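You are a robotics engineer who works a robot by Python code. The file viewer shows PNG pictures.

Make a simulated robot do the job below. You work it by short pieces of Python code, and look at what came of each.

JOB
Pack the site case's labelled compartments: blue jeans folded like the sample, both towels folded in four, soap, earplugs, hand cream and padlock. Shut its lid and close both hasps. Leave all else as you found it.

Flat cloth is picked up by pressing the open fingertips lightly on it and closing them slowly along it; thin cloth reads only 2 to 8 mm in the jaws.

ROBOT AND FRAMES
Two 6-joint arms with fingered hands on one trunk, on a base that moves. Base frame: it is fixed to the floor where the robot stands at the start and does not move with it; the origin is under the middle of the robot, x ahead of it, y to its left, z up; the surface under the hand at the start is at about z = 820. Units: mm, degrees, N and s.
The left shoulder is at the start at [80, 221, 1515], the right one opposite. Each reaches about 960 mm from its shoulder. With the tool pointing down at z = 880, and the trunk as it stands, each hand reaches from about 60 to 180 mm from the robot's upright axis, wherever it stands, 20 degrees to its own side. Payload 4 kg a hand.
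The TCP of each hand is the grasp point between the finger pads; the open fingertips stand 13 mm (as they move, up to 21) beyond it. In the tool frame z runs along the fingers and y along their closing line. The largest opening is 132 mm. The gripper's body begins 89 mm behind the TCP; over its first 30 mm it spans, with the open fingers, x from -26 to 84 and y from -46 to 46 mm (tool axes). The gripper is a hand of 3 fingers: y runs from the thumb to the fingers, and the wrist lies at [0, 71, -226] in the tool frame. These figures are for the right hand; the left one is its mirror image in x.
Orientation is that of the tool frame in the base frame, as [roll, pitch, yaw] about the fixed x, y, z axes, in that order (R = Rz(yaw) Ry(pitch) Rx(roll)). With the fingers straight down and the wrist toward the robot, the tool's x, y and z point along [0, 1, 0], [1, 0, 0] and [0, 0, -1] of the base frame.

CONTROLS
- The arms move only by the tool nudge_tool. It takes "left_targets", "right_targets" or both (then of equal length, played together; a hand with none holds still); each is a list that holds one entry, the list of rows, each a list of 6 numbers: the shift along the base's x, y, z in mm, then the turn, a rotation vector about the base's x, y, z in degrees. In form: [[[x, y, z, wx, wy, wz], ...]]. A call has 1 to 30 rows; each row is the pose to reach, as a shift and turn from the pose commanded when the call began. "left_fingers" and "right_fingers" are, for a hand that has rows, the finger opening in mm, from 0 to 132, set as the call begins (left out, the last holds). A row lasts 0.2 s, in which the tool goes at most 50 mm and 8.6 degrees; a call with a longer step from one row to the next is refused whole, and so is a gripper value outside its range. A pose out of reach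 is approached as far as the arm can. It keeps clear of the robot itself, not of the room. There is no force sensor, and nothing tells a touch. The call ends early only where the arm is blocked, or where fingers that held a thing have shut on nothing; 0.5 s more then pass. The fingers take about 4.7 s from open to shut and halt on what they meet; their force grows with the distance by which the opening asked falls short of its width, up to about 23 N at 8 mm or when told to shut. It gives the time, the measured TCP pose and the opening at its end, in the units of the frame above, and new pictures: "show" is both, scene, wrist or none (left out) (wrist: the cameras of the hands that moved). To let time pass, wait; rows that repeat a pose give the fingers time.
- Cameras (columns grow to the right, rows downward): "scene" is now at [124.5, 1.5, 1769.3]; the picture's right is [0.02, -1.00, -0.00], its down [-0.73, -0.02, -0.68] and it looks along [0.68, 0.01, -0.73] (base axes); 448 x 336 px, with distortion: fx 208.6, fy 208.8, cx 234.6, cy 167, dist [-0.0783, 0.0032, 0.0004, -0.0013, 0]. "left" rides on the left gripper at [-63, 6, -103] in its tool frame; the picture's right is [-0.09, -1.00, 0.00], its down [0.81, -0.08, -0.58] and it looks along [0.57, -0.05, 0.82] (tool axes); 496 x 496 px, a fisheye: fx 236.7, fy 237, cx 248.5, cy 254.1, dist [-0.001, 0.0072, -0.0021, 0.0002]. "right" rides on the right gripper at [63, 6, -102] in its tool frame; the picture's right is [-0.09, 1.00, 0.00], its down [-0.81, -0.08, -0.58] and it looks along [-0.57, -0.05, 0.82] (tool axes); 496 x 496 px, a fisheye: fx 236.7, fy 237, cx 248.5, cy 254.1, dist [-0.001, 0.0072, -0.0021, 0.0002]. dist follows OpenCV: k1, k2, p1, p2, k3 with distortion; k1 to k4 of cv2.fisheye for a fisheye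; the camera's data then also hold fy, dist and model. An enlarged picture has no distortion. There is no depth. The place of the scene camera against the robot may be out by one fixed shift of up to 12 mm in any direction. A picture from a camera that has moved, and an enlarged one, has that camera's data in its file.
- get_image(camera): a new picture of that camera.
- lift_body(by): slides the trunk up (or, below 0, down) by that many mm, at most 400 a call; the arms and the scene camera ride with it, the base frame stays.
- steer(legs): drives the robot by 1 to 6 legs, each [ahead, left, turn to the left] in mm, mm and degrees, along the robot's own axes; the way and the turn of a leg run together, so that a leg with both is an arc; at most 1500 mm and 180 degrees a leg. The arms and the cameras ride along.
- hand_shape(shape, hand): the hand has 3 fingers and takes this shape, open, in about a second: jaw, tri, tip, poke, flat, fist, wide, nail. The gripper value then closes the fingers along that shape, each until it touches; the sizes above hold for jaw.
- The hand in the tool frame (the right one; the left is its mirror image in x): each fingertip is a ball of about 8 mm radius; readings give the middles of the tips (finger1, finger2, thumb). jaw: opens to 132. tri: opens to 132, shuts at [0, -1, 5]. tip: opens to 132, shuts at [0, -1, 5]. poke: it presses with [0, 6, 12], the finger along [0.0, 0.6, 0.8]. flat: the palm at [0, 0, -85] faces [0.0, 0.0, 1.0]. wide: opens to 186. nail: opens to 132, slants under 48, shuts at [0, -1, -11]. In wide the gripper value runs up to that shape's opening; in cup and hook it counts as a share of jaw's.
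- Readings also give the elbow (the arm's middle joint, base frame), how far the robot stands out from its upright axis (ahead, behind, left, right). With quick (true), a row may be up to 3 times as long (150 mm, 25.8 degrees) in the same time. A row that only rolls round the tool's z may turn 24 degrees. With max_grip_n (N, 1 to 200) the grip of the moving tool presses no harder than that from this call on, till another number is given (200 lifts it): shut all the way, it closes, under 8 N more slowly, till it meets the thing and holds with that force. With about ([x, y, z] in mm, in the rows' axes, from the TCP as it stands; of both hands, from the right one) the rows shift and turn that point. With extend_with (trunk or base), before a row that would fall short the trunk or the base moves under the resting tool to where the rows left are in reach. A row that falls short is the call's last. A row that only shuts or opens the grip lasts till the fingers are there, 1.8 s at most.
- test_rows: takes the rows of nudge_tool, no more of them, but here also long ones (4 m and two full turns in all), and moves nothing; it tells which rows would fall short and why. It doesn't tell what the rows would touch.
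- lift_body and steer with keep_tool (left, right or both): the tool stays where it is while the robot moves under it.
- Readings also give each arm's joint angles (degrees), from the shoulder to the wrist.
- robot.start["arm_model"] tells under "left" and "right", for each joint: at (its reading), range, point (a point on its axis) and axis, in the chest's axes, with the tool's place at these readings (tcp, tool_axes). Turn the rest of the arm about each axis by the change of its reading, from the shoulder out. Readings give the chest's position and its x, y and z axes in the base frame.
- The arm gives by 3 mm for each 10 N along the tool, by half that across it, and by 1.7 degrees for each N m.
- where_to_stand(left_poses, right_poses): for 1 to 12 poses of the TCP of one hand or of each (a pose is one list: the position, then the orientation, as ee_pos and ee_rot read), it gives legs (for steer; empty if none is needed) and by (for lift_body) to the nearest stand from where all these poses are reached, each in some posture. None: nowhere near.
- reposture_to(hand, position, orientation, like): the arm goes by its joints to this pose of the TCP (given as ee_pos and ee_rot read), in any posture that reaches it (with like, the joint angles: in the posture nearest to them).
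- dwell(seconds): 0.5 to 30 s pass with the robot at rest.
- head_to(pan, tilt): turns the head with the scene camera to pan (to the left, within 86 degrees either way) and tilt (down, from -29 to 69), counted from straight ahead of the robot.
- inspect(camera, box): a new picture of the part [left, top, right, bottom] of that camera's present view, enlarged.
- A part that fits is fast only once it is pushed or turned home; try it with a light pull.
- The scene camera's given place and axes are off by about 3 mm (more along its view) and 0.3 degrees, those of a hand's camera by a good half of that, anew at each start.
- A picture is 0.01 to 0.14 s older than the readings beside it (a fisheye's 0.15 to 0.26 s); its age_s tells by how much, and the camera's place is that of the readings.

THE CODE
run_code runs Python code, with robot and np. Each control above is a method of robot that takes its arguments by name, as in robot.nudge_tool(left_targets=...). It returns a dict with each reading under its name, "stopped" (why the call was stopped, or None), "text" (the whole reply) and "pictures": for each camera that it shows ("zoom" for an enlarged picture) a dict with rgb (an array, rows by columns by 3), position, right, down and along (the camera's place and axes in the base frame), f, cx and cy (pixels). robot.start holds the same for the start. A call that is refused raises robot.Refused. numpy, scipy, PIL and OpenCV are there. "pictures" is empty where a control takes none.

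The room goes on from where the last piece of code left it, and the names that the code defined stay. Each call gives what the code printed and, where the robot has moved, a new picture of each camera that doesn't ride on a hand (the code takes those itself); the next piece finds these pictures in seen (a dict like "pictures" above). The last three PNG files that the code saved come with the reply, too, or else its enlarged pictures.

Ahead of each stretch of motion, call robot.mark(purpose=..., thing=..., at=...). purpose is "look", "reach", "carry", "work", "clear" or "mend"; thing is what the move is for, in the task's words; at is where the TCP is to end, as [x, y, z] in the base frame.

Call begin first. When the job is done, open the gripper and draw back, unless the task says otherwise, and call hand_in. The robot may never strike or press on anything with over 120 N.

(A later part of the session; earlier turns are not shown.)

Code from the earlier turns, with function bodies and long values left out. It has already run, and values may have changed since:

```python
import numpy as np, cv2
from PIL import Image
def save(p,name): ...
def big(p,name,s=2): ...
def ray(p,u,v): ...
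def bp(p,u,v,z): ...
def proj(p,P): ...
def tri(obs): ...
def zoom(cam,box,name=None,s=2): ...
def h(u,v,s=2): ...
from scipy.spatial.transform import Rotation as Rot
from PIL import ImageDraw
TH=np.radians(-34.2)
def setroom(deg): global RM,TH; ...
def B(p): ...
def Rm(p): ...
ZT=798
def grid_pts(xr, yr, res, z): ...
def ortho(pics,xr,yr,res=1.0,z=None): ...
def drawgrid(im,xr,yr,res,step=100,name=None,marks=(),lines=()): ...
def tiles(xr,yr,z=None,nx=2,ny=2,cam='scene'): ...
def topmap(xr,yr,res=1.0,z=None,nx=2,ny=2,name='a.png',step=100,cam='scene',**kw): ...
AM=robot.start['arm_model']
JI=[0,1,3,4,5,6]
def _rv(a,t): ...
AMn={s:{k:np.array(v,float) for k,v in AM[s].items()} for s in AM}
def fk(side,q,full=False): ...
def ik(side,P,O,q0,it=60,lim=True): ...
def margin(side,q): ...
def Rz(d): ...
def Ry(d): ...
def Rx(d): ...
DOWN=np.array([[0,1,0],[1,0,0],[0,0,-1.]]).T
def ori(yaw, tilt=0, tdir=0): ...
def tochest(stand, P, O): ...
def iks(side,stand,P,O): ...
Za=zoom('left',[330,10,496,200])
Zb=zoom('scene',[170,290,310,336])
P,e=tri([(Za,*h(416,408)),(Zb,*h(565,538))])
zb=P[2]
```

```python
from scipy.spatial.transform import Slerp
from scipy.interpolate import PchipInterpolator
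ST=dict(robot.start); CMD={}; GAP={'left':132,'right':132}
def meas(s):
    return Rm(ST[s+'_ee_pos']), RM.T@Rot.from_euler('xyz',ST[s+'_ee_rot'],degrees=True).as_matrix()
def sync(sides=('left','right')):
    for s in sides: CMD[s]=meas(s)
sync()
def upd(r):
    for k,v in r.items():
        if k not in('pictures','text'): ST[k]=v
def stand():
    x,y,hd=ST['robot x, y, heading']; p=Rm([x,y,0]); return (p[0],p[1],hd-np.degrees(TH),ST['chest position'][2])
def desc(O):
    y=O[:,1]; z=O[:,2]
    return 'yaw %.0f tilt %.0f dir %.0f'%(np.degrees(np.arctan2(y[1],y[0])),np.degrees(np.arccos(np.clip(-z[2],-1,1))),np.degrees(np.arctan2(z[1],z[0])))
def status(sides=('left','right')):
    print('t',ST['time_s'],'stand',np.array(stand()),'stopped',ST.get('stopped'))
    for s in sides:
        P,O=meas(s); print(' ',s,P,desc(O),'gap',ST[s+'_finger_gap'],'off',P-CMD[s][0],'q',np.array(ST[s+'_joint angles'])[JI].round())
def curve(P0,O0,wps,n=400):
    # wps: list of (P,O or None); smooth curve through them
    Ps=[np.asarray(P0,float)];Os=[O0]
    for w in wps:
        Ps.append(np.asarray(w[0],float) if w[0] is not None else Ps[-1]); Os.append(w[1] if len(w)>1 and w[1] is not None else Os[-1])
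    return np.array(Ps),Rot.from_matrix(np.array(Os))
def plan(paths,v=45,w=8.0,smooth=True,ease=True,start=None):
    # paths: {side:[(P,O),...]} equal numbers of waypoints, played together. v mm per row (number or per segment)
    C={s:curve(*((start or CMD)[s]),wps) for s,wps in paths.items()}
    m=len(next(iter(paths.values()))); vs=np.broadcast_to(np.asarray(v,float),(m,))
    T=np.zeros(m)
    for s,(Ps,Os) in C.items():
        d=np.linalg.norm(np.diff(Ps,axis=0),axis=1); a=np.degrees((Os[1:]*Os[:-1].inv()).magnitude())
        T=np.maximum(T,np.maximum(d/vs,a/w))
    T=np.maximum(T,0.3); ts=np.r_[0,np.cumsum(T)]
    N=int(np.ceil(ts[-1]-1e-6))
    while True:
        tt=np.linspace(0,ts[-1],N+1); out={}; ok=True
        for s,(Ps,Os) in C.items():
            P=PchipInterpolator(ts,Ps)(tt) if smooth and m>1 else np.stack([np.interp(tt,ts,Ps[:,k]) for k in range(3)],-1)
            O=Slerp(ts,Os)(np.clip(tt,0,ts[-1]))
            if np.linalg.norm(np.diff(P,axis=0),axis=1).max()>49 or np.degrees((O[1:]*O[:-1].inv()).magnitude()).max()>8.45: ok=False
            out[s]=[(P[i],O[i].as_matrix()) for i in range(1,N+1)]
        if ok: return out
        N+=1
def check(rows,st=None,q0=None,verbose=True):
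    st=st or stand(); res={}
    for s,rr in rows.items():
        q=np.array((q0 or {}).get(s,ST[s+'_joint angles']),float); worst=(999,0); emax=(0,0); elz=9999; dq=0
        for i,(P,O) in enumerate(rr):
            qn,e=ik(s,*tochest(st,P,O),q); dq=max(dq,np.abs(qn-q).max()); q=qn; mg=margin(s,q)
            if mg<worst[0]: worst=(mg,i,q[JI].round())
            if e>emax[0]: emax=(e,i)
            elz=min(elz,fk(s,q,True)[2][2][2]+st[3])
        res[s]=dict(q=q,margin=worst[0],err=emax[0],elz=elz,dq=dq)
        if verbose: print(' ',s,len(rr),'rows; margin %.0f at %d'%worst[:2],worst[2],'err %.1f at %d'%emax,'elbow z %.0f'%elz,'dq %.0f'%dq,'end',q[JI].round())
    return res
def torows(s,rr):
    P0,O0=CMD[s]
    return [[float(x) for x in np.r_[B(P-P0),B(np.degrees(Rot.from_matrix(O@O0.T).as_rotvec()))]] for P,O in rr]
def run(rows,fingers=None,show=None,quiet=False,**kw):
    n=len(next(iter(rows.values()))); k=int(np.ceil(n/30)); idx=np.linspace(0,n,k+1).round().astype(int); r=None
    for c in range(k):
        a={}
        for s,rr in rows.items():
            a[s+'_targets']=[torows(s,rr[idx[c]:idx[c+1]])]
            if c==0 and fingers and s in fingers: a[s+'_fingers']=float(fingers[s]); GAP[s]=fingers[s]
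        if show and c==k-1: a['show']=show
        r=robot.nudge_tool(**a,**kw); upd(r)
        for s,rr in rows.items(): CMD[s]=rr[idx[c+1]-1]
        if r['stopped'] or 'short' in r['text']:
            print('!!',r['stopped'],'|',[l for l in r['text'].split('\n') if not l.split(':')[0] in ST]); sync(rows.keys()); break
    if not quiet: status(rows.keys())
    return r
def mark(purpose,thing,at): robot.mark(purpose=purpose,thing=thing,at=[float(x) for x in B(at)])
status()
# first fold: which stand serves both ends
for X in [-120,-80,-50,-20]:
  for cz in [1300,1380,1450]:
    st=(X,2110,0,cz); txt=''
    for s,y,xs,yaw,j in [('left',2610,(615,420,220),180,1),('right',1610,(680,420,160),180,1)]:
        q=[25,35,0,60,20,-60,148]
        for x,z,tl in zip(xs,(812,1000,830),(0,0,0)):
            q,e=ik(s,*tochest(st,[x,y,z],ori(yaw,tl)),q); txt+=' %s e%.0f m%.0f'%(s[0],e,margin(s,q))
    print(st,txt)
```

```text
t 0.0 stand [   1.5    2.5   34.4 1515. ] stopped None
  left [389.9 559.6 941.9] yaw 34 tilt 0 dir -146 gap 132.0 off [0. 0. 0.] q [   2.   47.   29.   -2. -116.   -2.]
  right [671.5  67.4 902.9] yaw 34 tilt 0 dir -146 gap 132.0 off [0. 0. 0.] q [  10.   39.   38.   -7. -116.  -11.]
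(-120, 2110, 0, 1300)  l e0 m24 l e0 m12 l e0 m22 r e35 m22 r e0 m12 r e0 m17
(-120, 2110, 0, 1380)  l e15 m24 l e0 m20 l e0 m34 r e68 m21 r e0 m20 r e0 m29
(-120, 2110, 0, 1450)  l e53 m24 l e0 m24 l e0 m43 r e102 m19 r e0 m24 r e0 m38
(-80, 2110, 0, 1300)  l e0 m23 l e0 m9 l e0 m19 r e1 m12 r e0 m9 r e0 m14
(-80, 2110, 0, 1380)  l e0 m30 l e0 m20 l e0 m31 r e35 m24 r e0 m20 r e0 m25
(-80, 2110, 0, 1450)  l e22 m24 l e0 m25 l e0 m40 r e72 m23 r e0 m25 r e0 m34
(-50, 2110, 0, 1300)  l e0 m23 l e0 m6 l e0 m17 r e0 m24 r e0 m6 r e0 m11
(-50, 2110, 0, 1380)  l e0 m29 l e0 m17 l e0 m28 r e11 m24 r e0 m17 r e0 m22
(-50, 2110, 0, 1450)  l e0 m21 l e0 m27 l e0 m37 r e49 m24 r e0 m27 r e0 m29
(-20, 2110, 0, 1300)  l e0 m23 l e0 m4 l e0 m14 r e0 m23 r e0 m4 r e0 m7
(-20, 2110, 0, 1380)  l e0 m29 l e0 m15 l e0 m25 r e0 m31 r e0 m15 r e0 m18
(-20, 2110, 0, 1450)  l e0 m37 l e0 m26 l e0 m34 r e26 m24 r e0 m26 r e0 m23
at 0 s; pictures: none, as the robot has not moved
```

```python
robot.mark(purpose='look',thing='the way to the blue jeans',at=list(ST['left_ee_pos']))
r=robot.head_to(pan=60,tilt=50); upd(r); S1=r['pictures']['scene']; big(S1,'a.png',3)
st=stand()
def rel(p,st=None):
    st=st or stand(); return Rz(st[2])@np.array([p[0],p[1],0.])+np.array([st[0],st[1],p[2]])
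hd=st[2]
rows=plan({'left':[(rel([600,270,990]),ori(hd+45,8,hd)),(rel([430,440,1080]),ori(hd+165,0,hd))],
           'right':[(rel([570,-335,960]),ori(hd-45,8,hd)),(rel([430,-440,1080]),ori(hd-165,0,hd))]})
check(rows)
print(robot.test_rows(left_targets=[torows('left',rows['left'])],right_targets=[torows('right',rows['right'])])['text'])
```

```text
left 21 rows; margin 0 at 0 [   3.   44.   36.    4. -115.    5.] err 55.2 at 3 elbow z 1144 dq 10 end [ 40.   4. 120.  32. -97. 137.]
  right 21 rows; margin 0 at 0 [  11.   37.   42.   -2. -115.   -4.] err 51.0 at 4 elbow z 1144 dq 9 end [ 40.   4. 120.  32. -97. 137.]
left hand would fall short: row 1, 2, 3, 4, 5, 6, 7, 8, 9, 10, 11, 12, 13, 14, 15, 16, 17, 18, 19, 20, 21 (row 1: joint 5 at its end (1 is at the shoulder); short by 11.0 mm and 7.0 degrees; another posture of the arm reaches the last pose; with extend_with the robot looks for a place from which the rows are in reach)
right hand would fall short: row 1, 2, 3, 4, 5, 6, 7, 8, 9, 10, 11, 12, 13, 14, 15, 16, 17, 18, 19, 20, 21 (row 1: joint 5 at its end (1 is at the shoulder); short by 10.0 mm and 7.0 degrees; another posture of the arm reaches the last pose; with extend_with the robot looks for a place from which the rows are in reach)
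left fingertips at the last pose, as now bent (base frame): [[360.0, 473.0, 1077.0], [354.0, 450.0, 1077.0], [501.0, 424.0, 1078.0]]
right fingertips at the last pose, as now bent (base frame): [[364.0, -468.0, 1076.0], [358.0, -445.0, 1076.0], [505.0, -417.0, 1077.0]]
at 2 s; pictures: scene, a.png
```

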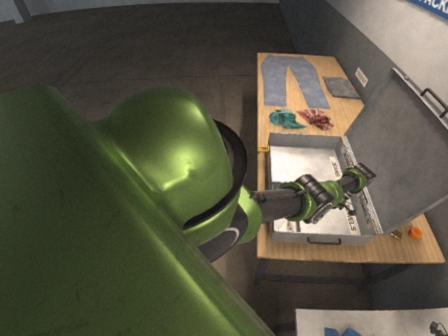

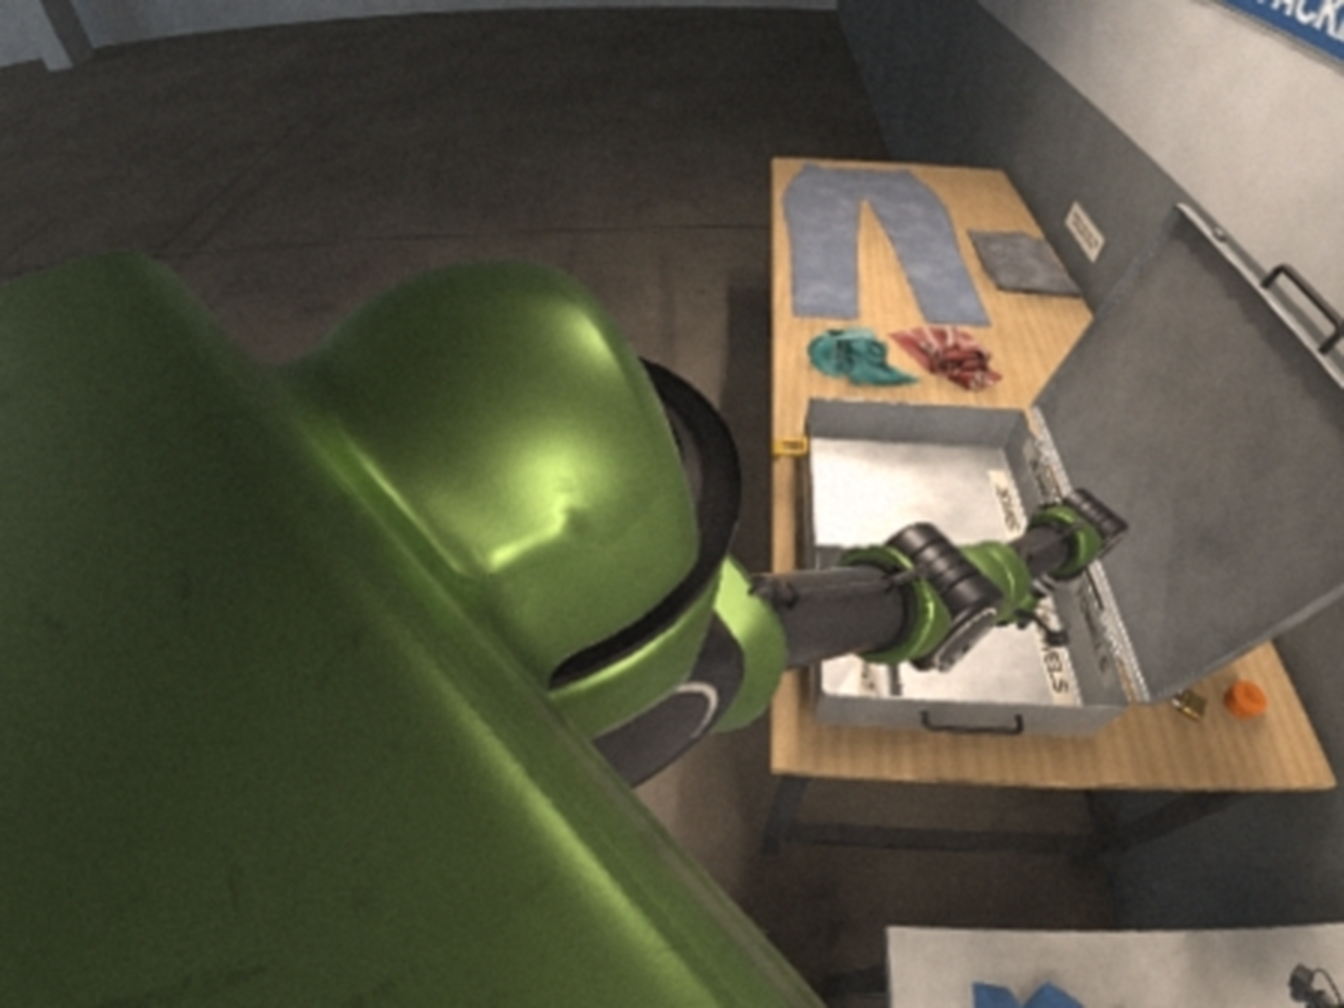

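```python
def fkroom(s,q,st=None):
    st=st or stand(); p,o=fk(s,q); C=Rz(st[2])
    return C@(p+np.array([3,0,0]))+np.array([st[0],st[1],st[3]]),C@o
def jplan(goals,v=45,w=8.0,via=None,st=None,start=None,q0=None):
    # goals {side:(P,O,qseed)}: joint-space way, given as rows
    st=st or stand(); Q={}
    for s,(P,O,qs) in goals.items():
        P0,O0=(start or CMD)[s]
        qa,_=ik(s,*tochest(st,P0,O0),(q0 or {}).get(s,ST[s+'_joint angles']),lim=False)
        qb,e=ik(s,*tochest(st,P,O),qs if qs is not None else qa); assert e<1,(s,e,qb)
        Q[s]=(qa,qb)
    N=2
    while True:
        out={};ok=True
        for s,(qa,qb) in Q.items():
            rr=[fkroom(s,qa+(qb-qa)*t,st) for t in np.linspace(0,1,N+1)]
            P=np.array([r[0] for r in rr]);O=Rot.from_matrix(np.array([r[1] for r in rr]))
            if np.linalg.norm(np.diff(P,axis=0),axis=1).max()>v or np.degrees((O[1:]*O[:-1].inv()).magnitude()).max()>w: ok=False
            out[s]=rr[1:]
        if ok: return out
        N+=1
def show_path(rows,k=2):
    for s,rr in rows.items():
        for i,(P,O) in list(enumerate(rr))[::k]+[(len(rr)-1,rr[-1])]:
            print(s,i,P,desc(O),'tips',P+O@[0,74,5],P+O@[0,-75,5])
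def test(rows):
    n=len(next(iter(rows.values())))
    idx=np.unique(np.linspace(0,n-1,min(n,30)).round().astype(int))
    print(robot.test_rows(**{s+'_targets':[torows(s,[rr[i] for i in idx])] for s,rr in rows.items()})['text'].split('\nleft fingertips')[0].split('\nright fingertips')[0])
QN=[35,10,0,100,25,-85,140]
rows=jplan({'left':(rel([450,450,1050]),ori(hd+170,10,hd),QN),'right':(rel([450,-450,1050]),ori(hd-170,10,hd),QN)})
check(rows); show_path(rows,3); test(rows)
```

```text
left 24 rows; margin 5 at 0 [   3.   49.   24.    0. -110.    4.] err 0.0 at 1 elbow z 1140 dq 6 end [ 42.  -0. 117.  37. -82. 133.]
  right 24 rows; margin 2 at 0 [  12.   39.   38.   -5. -113.   -5.] err 0.0 at 1 elbow z 1140 dq 6 end [ 43.  -0. 117.  37. -82. 133.]
left 0 [385.6 580.1 936.9] yaw 41 tilt 4 dir 74 tips [441.7 628.7 935.8] [328.9 531.6 928. ]
left 3 [361.7 635.5 929.4] yaw 61 tilt 13 dir 83 tips [396.8 699.9 940.1] [326.3 572.4 908.6]
left 6 [323.9 677.3 930.6] yaw 83 tilt 20 dir 93 tips [332.1 748.2 950.5] [315.4 608.7 900.8]
left 9 [277.7 702.2 938. ] yaw 107 tilt 23 dir 103 tips [257.2 769.2 962.3] [297.5 638.1 904. ]
left 12 [229.7 709.5 950.2] yaw 131 tilt 23 dir 112 tips [183.5 762.9 973. ] [275.  659.1 917.7]
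left 15 [186.1 701.  967.2] yaw 154 tilt 19 dir 119 tips [121.3 733.7 982.9] [250.1 670.9 941.7]
left 18 [151.4 680.1 990.5] yaw 174 tilt 13 dir 116 tips [ 77.9 688.5 994.9] [224.9 673.7 976.3]
left 21 [ 128.   650.7 1022.5] yaw -167 tilt 8 dir 79 tips [  56.   635.3 1013.6] [ 201.2  667.6 1021.6]
left 23 [ 118.5  628.  1050. ] yaw -156 tilt 10 dir 34 tips [  52.8  598.5 1032.4] [ 186.6  658.8 1057.9]
right 0 [685.5  58.  901.1] yaw 28 tilt 4 dir -7 tips [751.1  92.5 900.4] [619.6  22.9 891.8]
right 3 [718.8  23.8 903.2] yaw 8 tilt 15 dir -16 tips [791.3  33.7 915.5] [647.8  13.1 881. ]
right 6 [736.9 -15.7 913.3] yaw -14 tilt 22 dir -26 tips [805.4 -32.7 936. ] [670.9  -0.  881. ]
right 9 [738.8 -55.1 928.3] yaw -38 tilt 26 dir -35 tips [793.1 -97.3 956.2] [687.4 -14.9 890.9]
right 12 [726.6 -88.8 946. ] yaw -63 tilt 26 dir -44 tips [ 758.8 -150.2  972.5] [697.1 -29.8 910. ]
right 15 [ 704.1 -112.4  966.3] yaw -86 tilt 22 dir -51 tips [ 710.3 -183.9  985. ] [700.3 -42.9 937.9]
right 18 [ 676.1 -123.3  990.9] yaw -106 tilt 15 dir -49 tips [ 656.8 -194.7  997.1] [697.4 -53.  974.9]
right 21 [ 646.5 -121.7 1022.9] yaw -124 tilt 8 dir -16 tips [ 605.9 -183.2 1014.6] [ 689.   -59.7 1021.4]
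right 23 [ 627.  -114.6 1050. ] yaw -135 tilt 10 dir 34 tips [ 575.8 -165.3 1032.4] [ 680.4  -62.3 1057.9]
every row is in reach
at 2 s; pictures: scene
```

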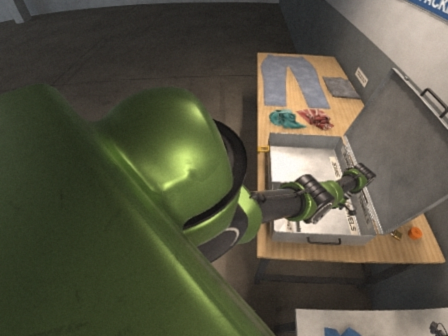

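```python
def bump(rows,hh,p=0.7):
    out={}
    for s,rr in rows.items():
        n=len(rr); out[s]=[(P+np.array([0,0,hh*np.sin(np.pi*((i+1)/n)**p)]),O) for i,(P,O) in enumerate(rr)]
    return out
rows2=bump(rows,75,0.8); check(rows2); test(rows2)
print([round(float((P+O@[0,-75,13])[2])) for P,O in rows2['left']])
TIPS={}
def rectips():
    for s in ('left','right'):
        TIPS[(ST[s+'_shape'],round(ST[s+'_finger_gap']))]=np.array(ST[s+'_fingertips'])
res=check(rows2,verbose=False)
if all(v['err']<0.5 for v in res.values()):
    mark('reach','blue jeans',rows2['left'][-1][0])
    run(rows2,fingers={'left':70,'right':70}); rectips(); print(ST['left_fingertips'],ST['right_fingertips'],ST['stands out'])
```

```text
left 24 rows; margin 0 at 0 [   3.   46.   33.    0. -115.    4.] err 16.4 at 2 elbow z 1140 dq 7 end [ 42.  -0. 117.  37. -82. 133.]
  right 24 rows; margin 0 at 0 [  12.   37.   44.   -5. -115.   -5.] err 21.5 at 2 elbow z 1140 dq 6 end [ 43.  -0. 117.  37. -82. 133.]
left hand would fall short: row 1, 2, 3, 4, 5, 6, 7, 8, 9, 10, 11, 12, 13, 14, 15, 16, 17, 18, 19, 20, 21, 22, 23, 24 (row 1: joint 5 at its end (1 is at the shoulder); short by 20.0 mm and 6.0 degrees; another posture of the arm reaches the last pose; with extend_with the robot looks for a place from which the rows are in reach)
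right hand would fall short: row 1, 2, 3, 4, 5, 6, 7, 8, 9, 10, 11, 12, 13, 14, 15, 16, 17, 18, 19, 20, 21, 22, 23, 24 (row 1: joint 5 at its end (1 is at the shoulder); short by 21.0 mm and 7.0 degrees; another posture of the arm reaches the last pose; with extend_with the robot looks for a place from which the rows are in reach)
[938, 944, 948, 952, 956, 959, 962, 966, 969, 972, 975, 978, 981, 984, 988, 992, 996, 1001, 1007, 1013, 1021, 1029, 1039, 1050]
at 2 s; pictures: scene
```

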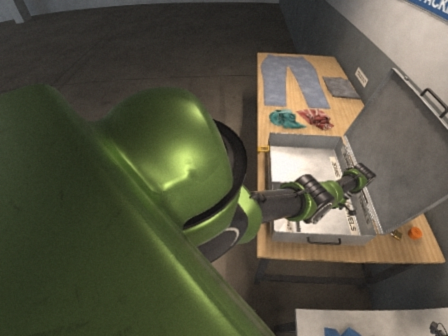

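```python
def qpath(Q,v=45,w=8.0,st=None,ts=None):
    st=st or stand(); N=2
    F={s:PchipInterpolator(ts if ts is not None else np.linspace(0,1,len(q)),np.array(q,float)) for s,q in Q.items()}
    tt=np.linspace(0,1,241); D={s:[fkroom(s,F[s](t),st) for t in tt] for s in Q}
    c=np.zeros(240)
    for s,rr in D.items():
        P=np.array([r[0] for r in rr]);O=Rot.from_matrix(np.array([r[1] for r in rr]))
        c=np.maximum(c,np.maximum(np.linalg.norm(np.diff(P,axis=0),axis=1)/v,np.degrees((O[1:]*O[:-1].inv()).magnitude())/w))
    cs=np.r_[0,np.cumsum(c+1e-6)]; N=int(np.ceil(cs[-1])); tk=np.interp(np.linspace(0,cs[-1],N+1)[1:],cs,tt)
    return {s:[fkroom(s,F[s](t),st) for t in tk] for s in Q}
def qnow(s): return ik(s,*tochest(stand(),*CMD[s]),ST[s+'_joint angles'],lim=False)[0]
def qat(s,P,O,seed=None,st=None):
    q,e=ik(s,*tochest(st or stand(),P,O),seed if seed is not None else ST[s+'_joint angles'],it=150); assert e<1,(s,e,q); return q
Q={'left':[qnow('left'),[12,38,0,58,8,-103,30],qat('left',rel([450,450,1050]),ori(hd+170,10,hd),QN)],
   'right':[qnow('right'),[18,33,0,62,4,-103,24],qat('right',rel([450,-450,1050]),ori(hd-170,10,hd),QN)]}
rows=qpath(Q,ts=[0,0.28,1]); res=check(rows); test(rows); show_path(rows,3)
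```

```text
left 24 rows; margin 5 at 0 [   3.   50.   26.   -0. -110.    2.] err 0.0 at 3 elbow z 1140 dq 6 end [ 42.  -0. 117.  37. -82. 133.]
  right 24 rows; margin 3 at 0 [  11.   39.   38.   -5. -112.   -6.] err 0.0 at 1 elbow z 1140 dq 7 end [ 43.  -0. 117.  37. -82. 133.]
every row is in reach
left 0 [400.5 587.6 949.5] yaw 39 tilt 6 dir 54 tips [457.7 634.8 951.5] [343.2 540.6 937.3]
left 3 [409.9 664.4 984.5] yaw 57 tilt 21 dir 61 tips [ 448.1  724.1 1006.5] [372.9 607.1 952.9]
left 6 [ 380.2  719.  1015.9] yaw 80 tilt 31 dir 70 tips [ 391.6  784.1 1049.5] [370.3 657.9 973.2]
left 9 [ 327.1  748.5 1037. ] yaw 107 tilt 36 dir 81 tips [ 309.2  810.8 1073. ] [346.2 691.2 992.2]
left 12 [ 266.6  755.1 1052.9] yaw 133 tilt 36 dir 89 tips [ 222.   805.9 1083.3] [ 311.9  709.4 1014. ]
left 15 [ 208.5  739.5 1060.4] yaw 155 tilt 31 dir 96 tips [ 144.4  772.2 1078.3] [ 273.   711.5 1033.6]
left 18 [ 161.4  705.9 1059.7] yaw 173 tilt 23 dir 96 tips [  88.   716.3 1062. ] [ 235.4  699.4 1048. ]
left 21 [ 130.2  660.8 1054.1] yaw -168 tilt 13 dir 78 tips [  58.2  647.  1042.6] [ 203.5  677.  1056. ]
left 23 [ 118.5  628.  1050. ] yaw -156 tilt 10 dir 34 tips [  52.8  598.5 1032.4] [ 186.6  658.8 1057.9]
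right 0 [698.6  67.1 912.7] yaw 29 tilt 6 dir 8 tips [763.4 103.1 914.7] [634.   30.7 900.7]
right 3 [766.8  53.  951.1] yaw 12 tilt 21 dir 1 tips [836.1  67.8 972.9] [700.1  38.1 919.6]
right 6 [806.7  19.  990.2] yaw -10 tilt 32 dir -7 tips [ 870.9    7.4 1025.4] [746.9  30.1 946. ]
right 9 [ 817.1  -25.4 1020.8] yaw -38 tilt 38 dir -17 tips [ 867.3  -63.3 1060. ] [772.1  11.3 973. ]
right 12 [ 802.7  -68.9 1041. ] yaw -65 tilt 38 dir -25 tips [ 832.1 -128.  1074.9] [778.5 -11.7 998.7]
right 15 [ 768.  -103.1 1049.7] yaw -87 tilt 33 dir -31 tips [ 773.4 -174.1 1070.5] [ 767.3  -34.  1020.1]
right 18 [ 719.6 -121.7 1050.2] yaw -106 tilt 24 dir -32 tips [ 701.2 -193.4 1054.4] [ 741.8  -51.1 1036.8]
right 21 [ 664.3 -122.7 1048.8] yaw -123 tilt 13 dir -13 tips [ 624.7 -184.4 1037.9] [ 706.6  -60.5 1050. ]
right 23 [ 627.  -114.6 1050. ] yaw -135 tilt 10 dir 34 tips [ 575.8 -165.3 1032.4] [ 680.4  -62.3 1057.9]
at 2 s; pictures: scene
```

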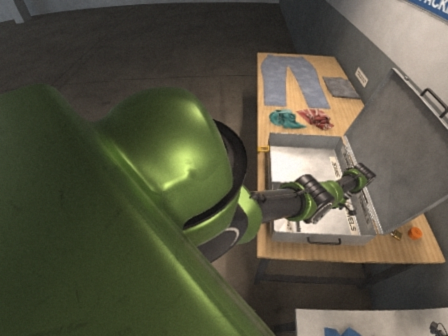

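```python
mark('reach','blue jeans',rows['left'][-1][0])
r=run(rows,fingers={'left':70,'right':70}); rectips(); print(ST['left_fingertips'],ST['right_fingertips'],ST['stands out'])
R1=robot.get_image(camera='right')['pictures']['right']; big(R1,'a.png')
print(proj(R1,B([[850,700,800]])))
```

```text
t 7.8 stand [   1.5    2.5   34.4 1515. ] stopped None
  left [ 115.4  626.6 1051.6] yaw -156 tilt 10 dir 36 gap 70.4 off [-3.1 -1.3  1.6] q [ 43.  -1. 118.  37. -82. 133.]
  right [ 624.7 -115.8 1051.2] yaw -135 tilt 10 dir 35 gap 69.3 off [-2.3 -1.2  1.2] q [ 42.  -1. 118.  37. -82. 133.]
[[-12.1, 42.8, 5.7], [11.7, 43.8, 6.0], [0.1, -43.6, 4.2]] [[12.4, 43.1, 5.7], [-12.2, 42.7, 4.7], [0.8, -44.4, 4.1]] [520.0, 290.0, 540.0, 540.0]
[[ 75.9 305.3]]
at 8 s; pictures: scene, a.png
```

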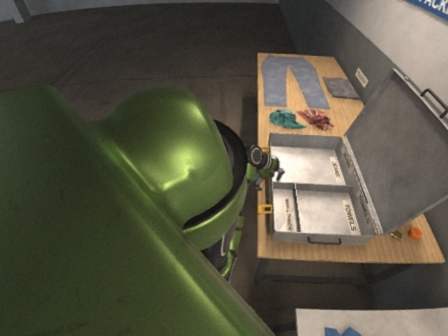

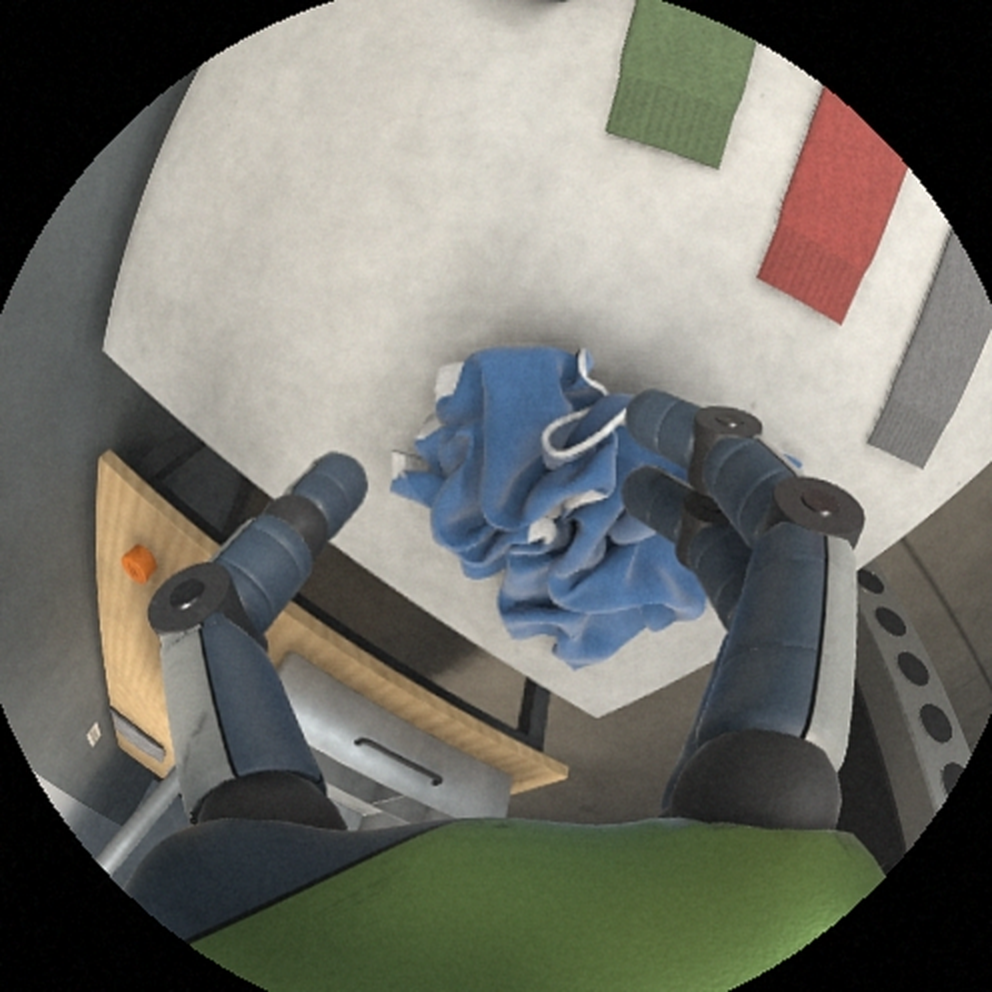

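```python
sync()
zoom('right',[40,240,170,400],'a.png')
Zc1=zoom('scene',[250,125,385,255],'b.png')
pics=tiles([50,750],[400,1200],z=860,nx=2,ny=2); CASE1=pics
drawgrid(ortho(pics,[50,750],[400,1200],1.0,z=920),[50,750],[400,1200],1.0,50,'c.png');
```

```text
at 8 s; pictures: a.png, b.png, c.png
```

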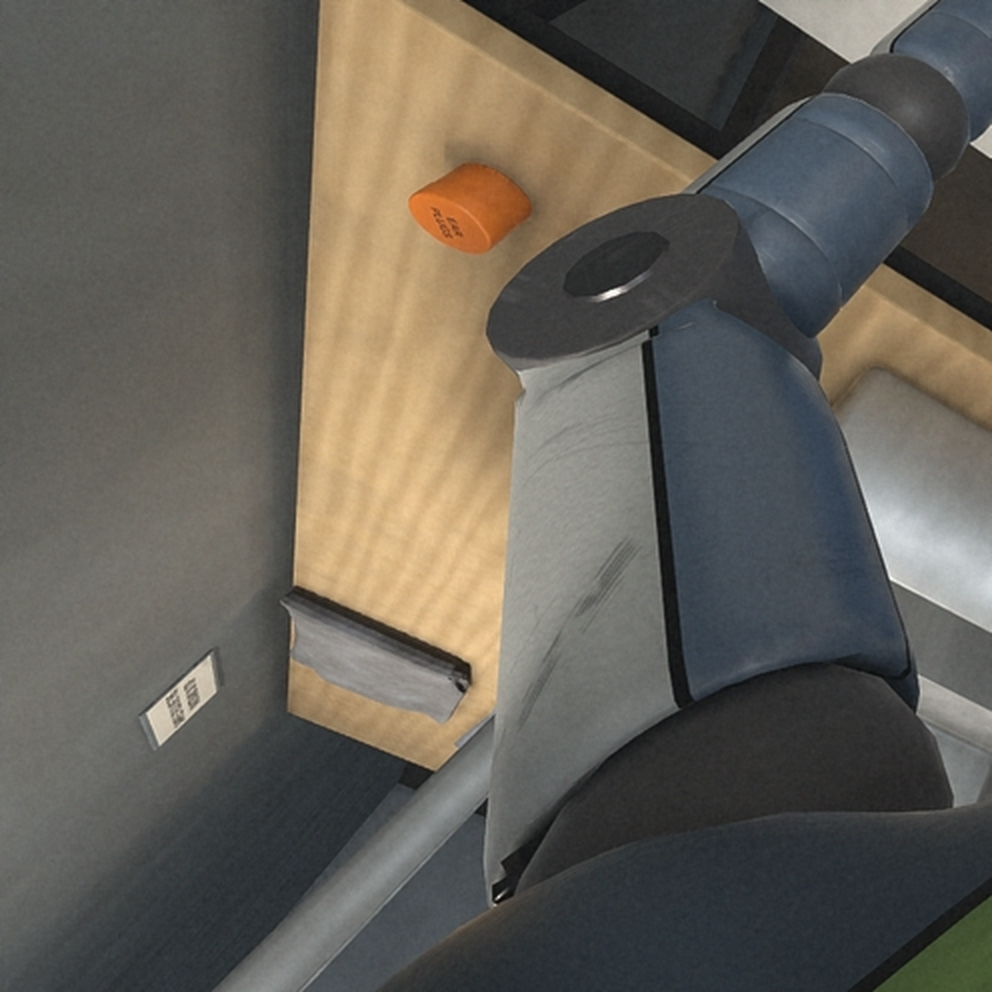

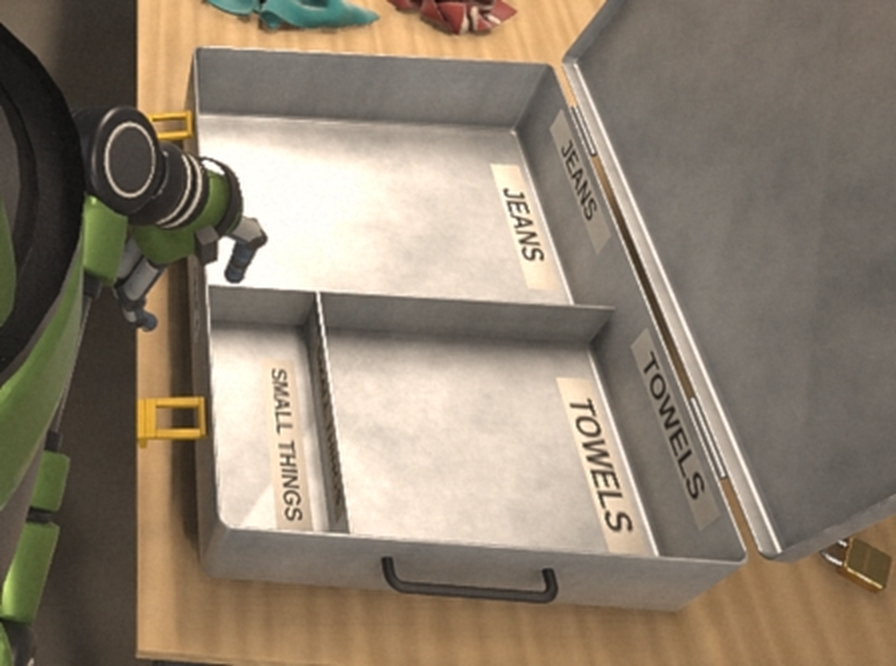

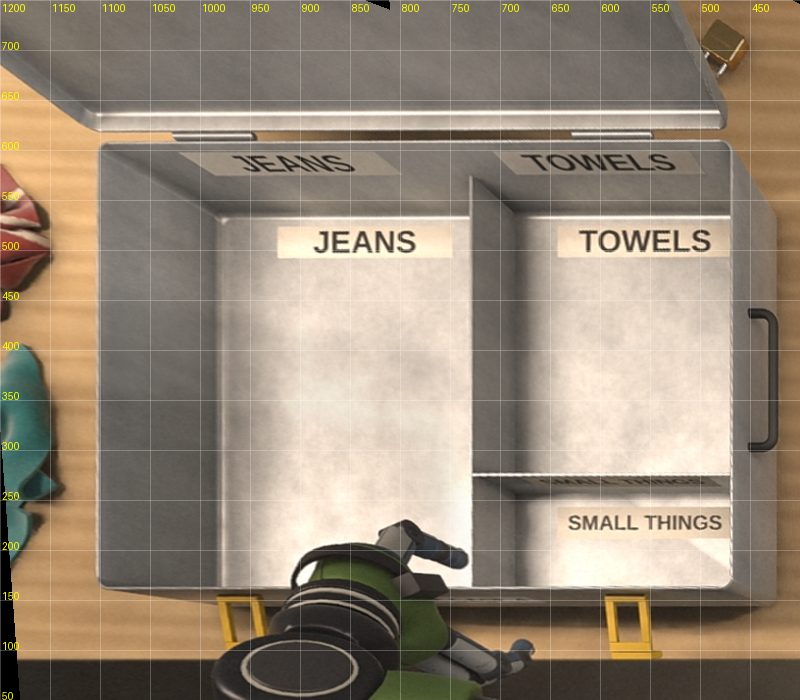

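```python
def legs_to(pts,st=None):
    st=st or stand(); x,y,hh=st[:3]; L=[]
    for X,Y,H in pts:
        D=(Rz(-hh)@[X-x,Y-y,0])[:2]; t=np.radians(H-hh)
        if abs(t)>1e-4:
            V=np.array([[np.sin(t),-(1-np.cos(t))],[1-np.cos(t),np.sin(t)]])/t; D=np.linalg.solve(V,D)
        L.append([float(D[0]),float(D[1]),float(H-hh)]); x,y,hh=X,Y,H
    return L
def drive(pts,**kw):
    r=robot.steer(legs=legs_to(pts),**kw); upd(r); sync(); status(); return r
def lift(to,**kw):
    r=robot.lift_body(by=float(to-stand()[3]),**kw); upd(r); sync(); status(); return r
def head(pan,tilt):
    r=robot.head_to(pan=pan,tilt=tilt); upd(r); return r
mark('reach','blue jeans',[400,2530,1050])
drive([(-230,300,0)])
r=drive([(-230,1700,0),(-60,2085,0)])
head(0,58);
```

```text
t 10.8 stand [-229.2  300.8    0.1 1515. ] stopped None
  left [ 216.4  750.  1051.3] yaw 170 tilt 10 dir 1 gap 70.4 off [0. 0. 0.] q [ 43.  -1. 118.  37. -83. 133.]
  right [ 220.8 -149.9 1051.7] yaw -170 tilt 10 dir 0 gap 69.3 off [0. 0. 0.] q [ 42.  -1. 118.  37. -82. 133.]
t 20.8 stand [ -49.6 2076.2   -0.4 1515. ] stopped None
  left [ 402.2 2528.1 1051. ] yaw 170 tilt 10 dir 1 gap 70.4 off [0. 0. 0.] q [ 43.  -1. 118.  37. -83. 133.]
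  right [ 402.1 1628.1 1051.4] yaw -170 tilt 10 dir 0 gap 69.3 off [0. 0. 0.] q [ 42.  -1. 118.  37. -82. 134.]
at 22 s; pictures: scene
```

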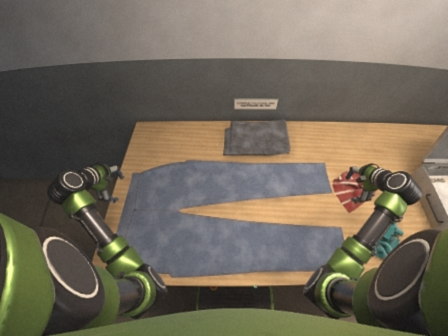

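```python
PJ,im=topmap([50,1050],[1450,2750],1.0,nx=2,ny=3)
Zs=zoom('scene',[218,112,296,166],'b.png')
S=robot.get_image(camera='scene')['pictures']['scene']
Zs2=zoom('scene',[218,138,262,164]); Zs3=zoom('scene',[254,138,298,164])
im=np.vstack([cv2.resize(z['rgb'],None,fx=2.5,fy=2.5,interpolation=cv2.INTER_CUBIC)[150:650] for z in (Zs2,Zs3)])
Image.fromarray(np.clip(im.astype(float)*1.5,0,255).astype(np.uint8)).save('c.png')
```

```text
at 22 s; pictures: a.png, b.png, c.png
```

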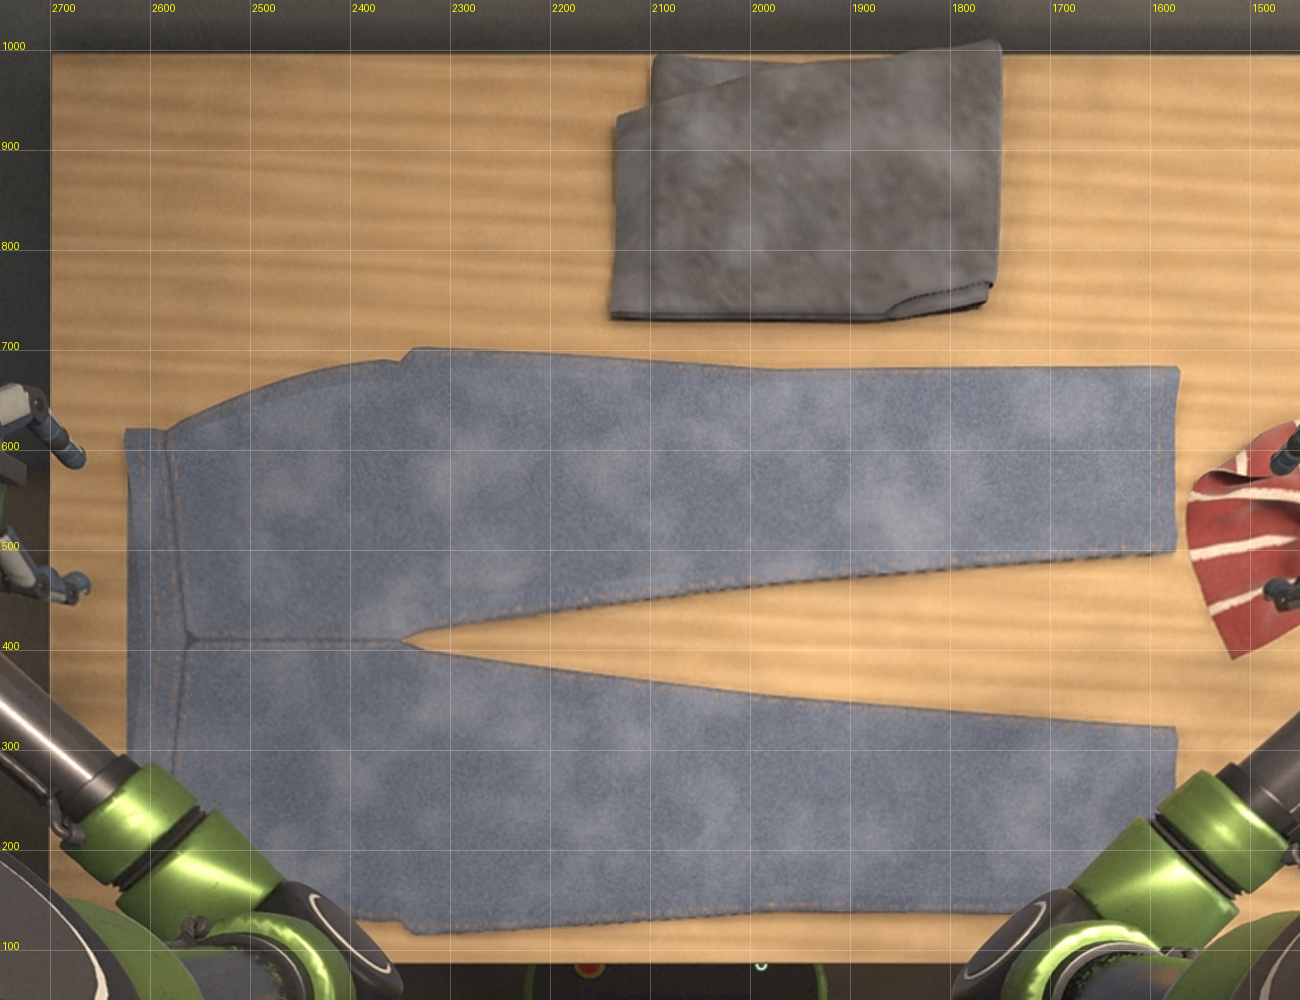

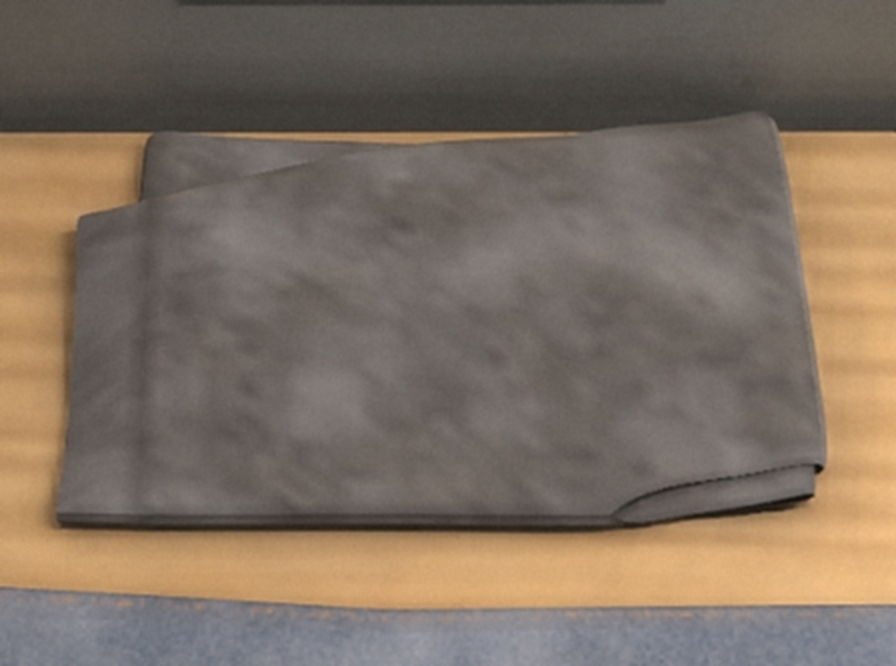

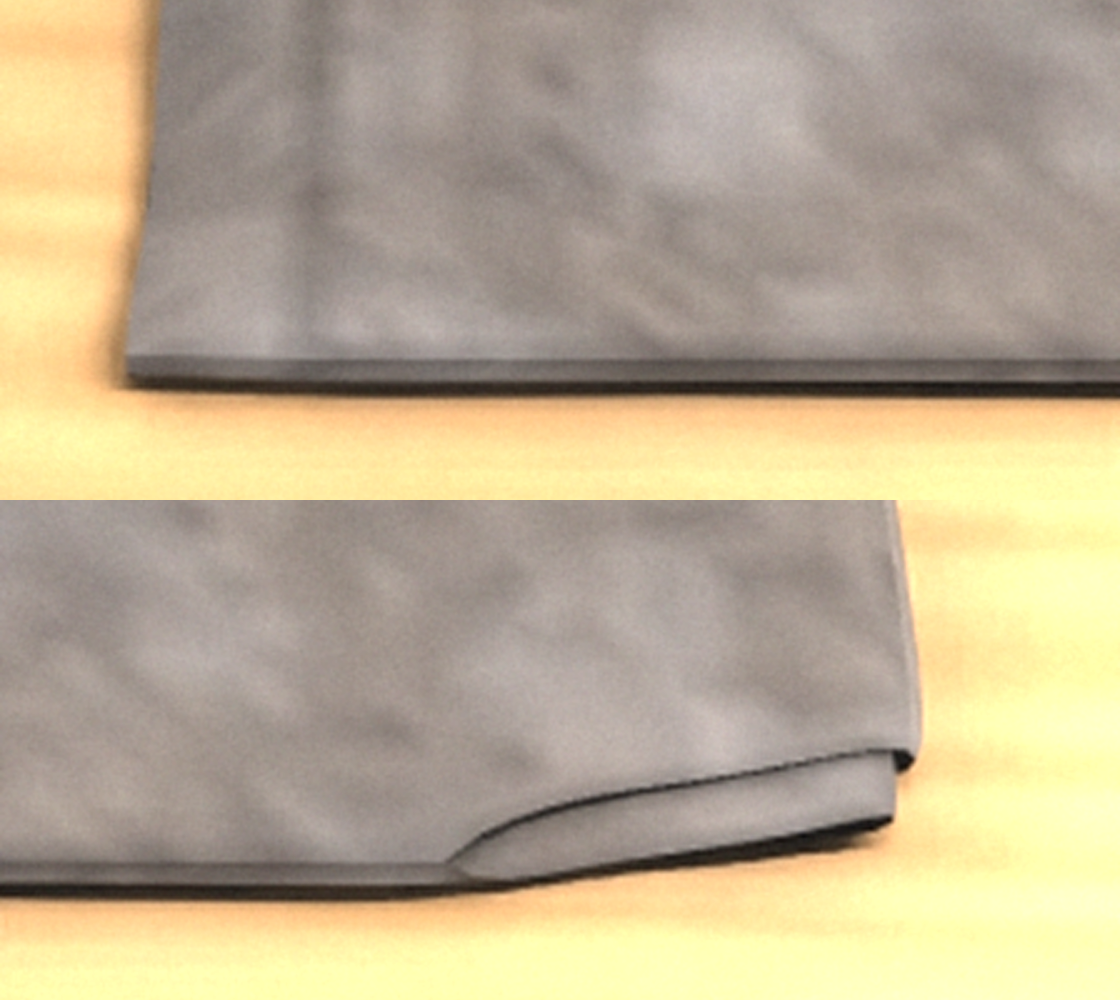

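```python
def img(cam,name=None,s=2):
    p=robot.get_image(camera=cam)['pictures'][cam]
    if name: big(p,name,s)
    return p
L2=img('left','a.png'); R2=img('right','b.png')
```

```text
at 22 s; pictures: a.png, b.png
```

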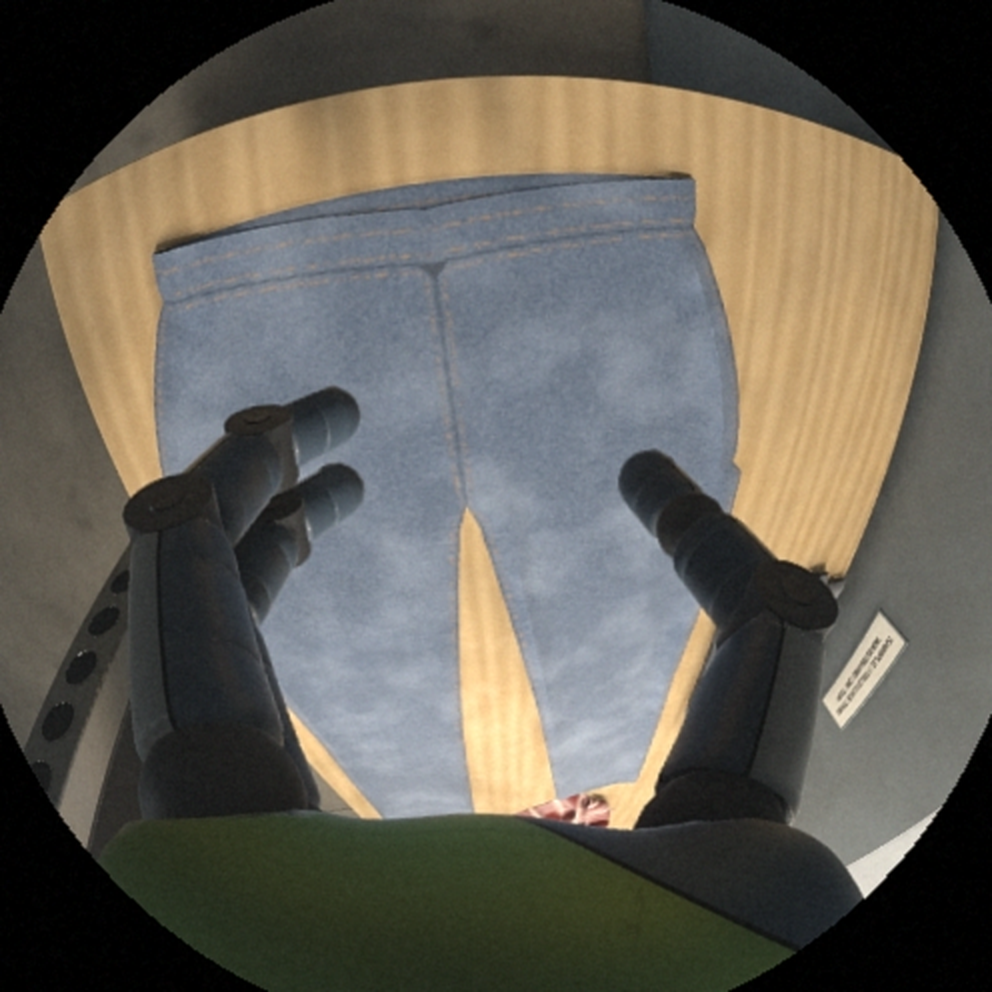

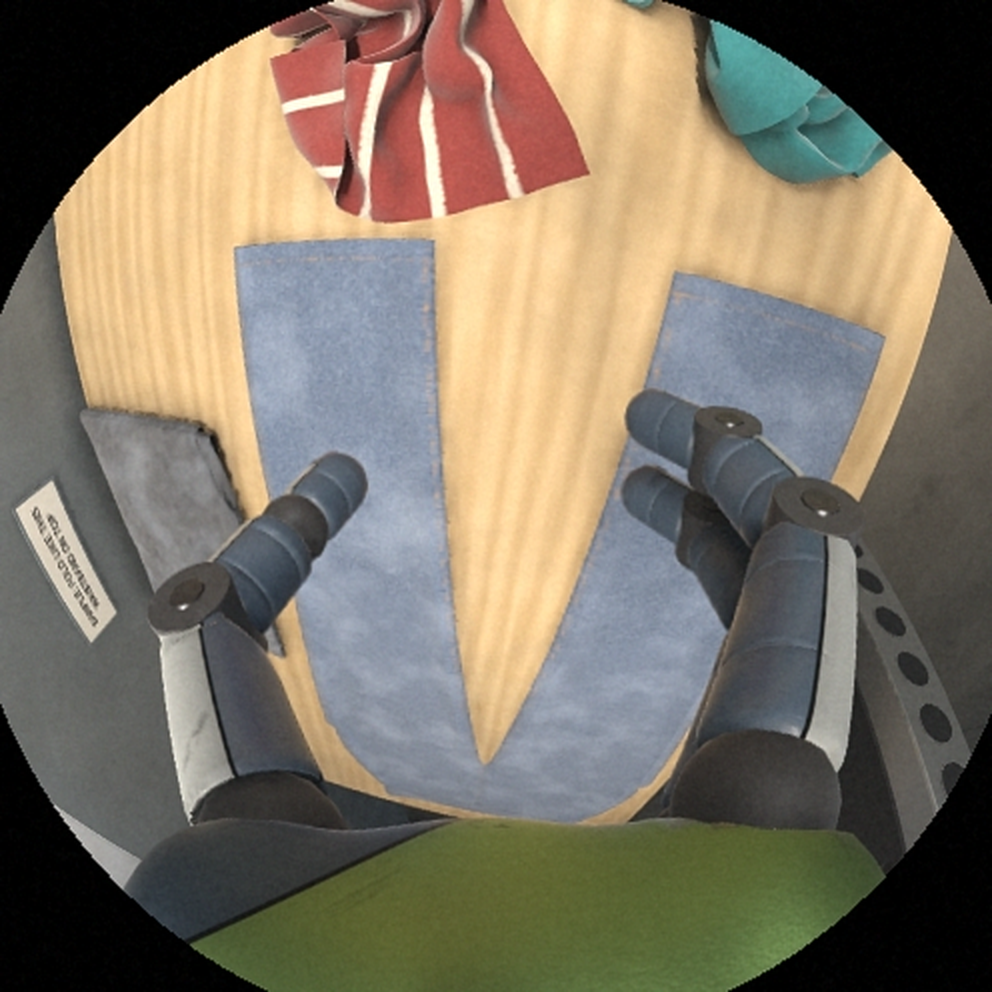

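```python
def zoom_at(cam,P,half=20,name=None,s=2):
    # enlarged picture round a room point
    S=img(cam); u,v=proj(S,B(P))[0]; H_,W_=S['rgb'].shape[:2]; hv=half*(0.75 if cam=='scene' else 1)
    return zoom(cam,[max(0,u-half),max(0,v-hv),min(W_,u+half),min(H_,v+hv)],name,s)
def patch(cam,c,r=40,res=0.25,z=None):
    z=ZT if z is None else z
    S=img(cam); uv=proj(S,B([[c[0]+a,c[1]+b,z] for a in(-r,r) for b in (-r,r)])); half=max(np.ptp(uv[:,0]),np.ptp(uv[:,1])*1.35)/2+5
    p=zoom_at(cam,[c[0],c[1],z],half)
    xr=[c[0]-r,c[0]+r];yr=[c[1]-r,c[1]+r]
    return p,np.array(drawgrid(ortho([p],xr,yr,res,z),xr,yr,res,20))
rowsim=[]
for c,cams in [((410,2345),('scene','left','right')),((500,1580),('scene','left','right')),((620,2625),('scene','left','left')),((680,1580),('scene','left','right'))]:
    rowsim.append(np.vstack([patch(cam,c,z=803)[1] for cam in cams]))
Image.fromarray(np.hstack(rowsim)).save('a.png')
```

```text
at 22 s; pictures: a.png
```

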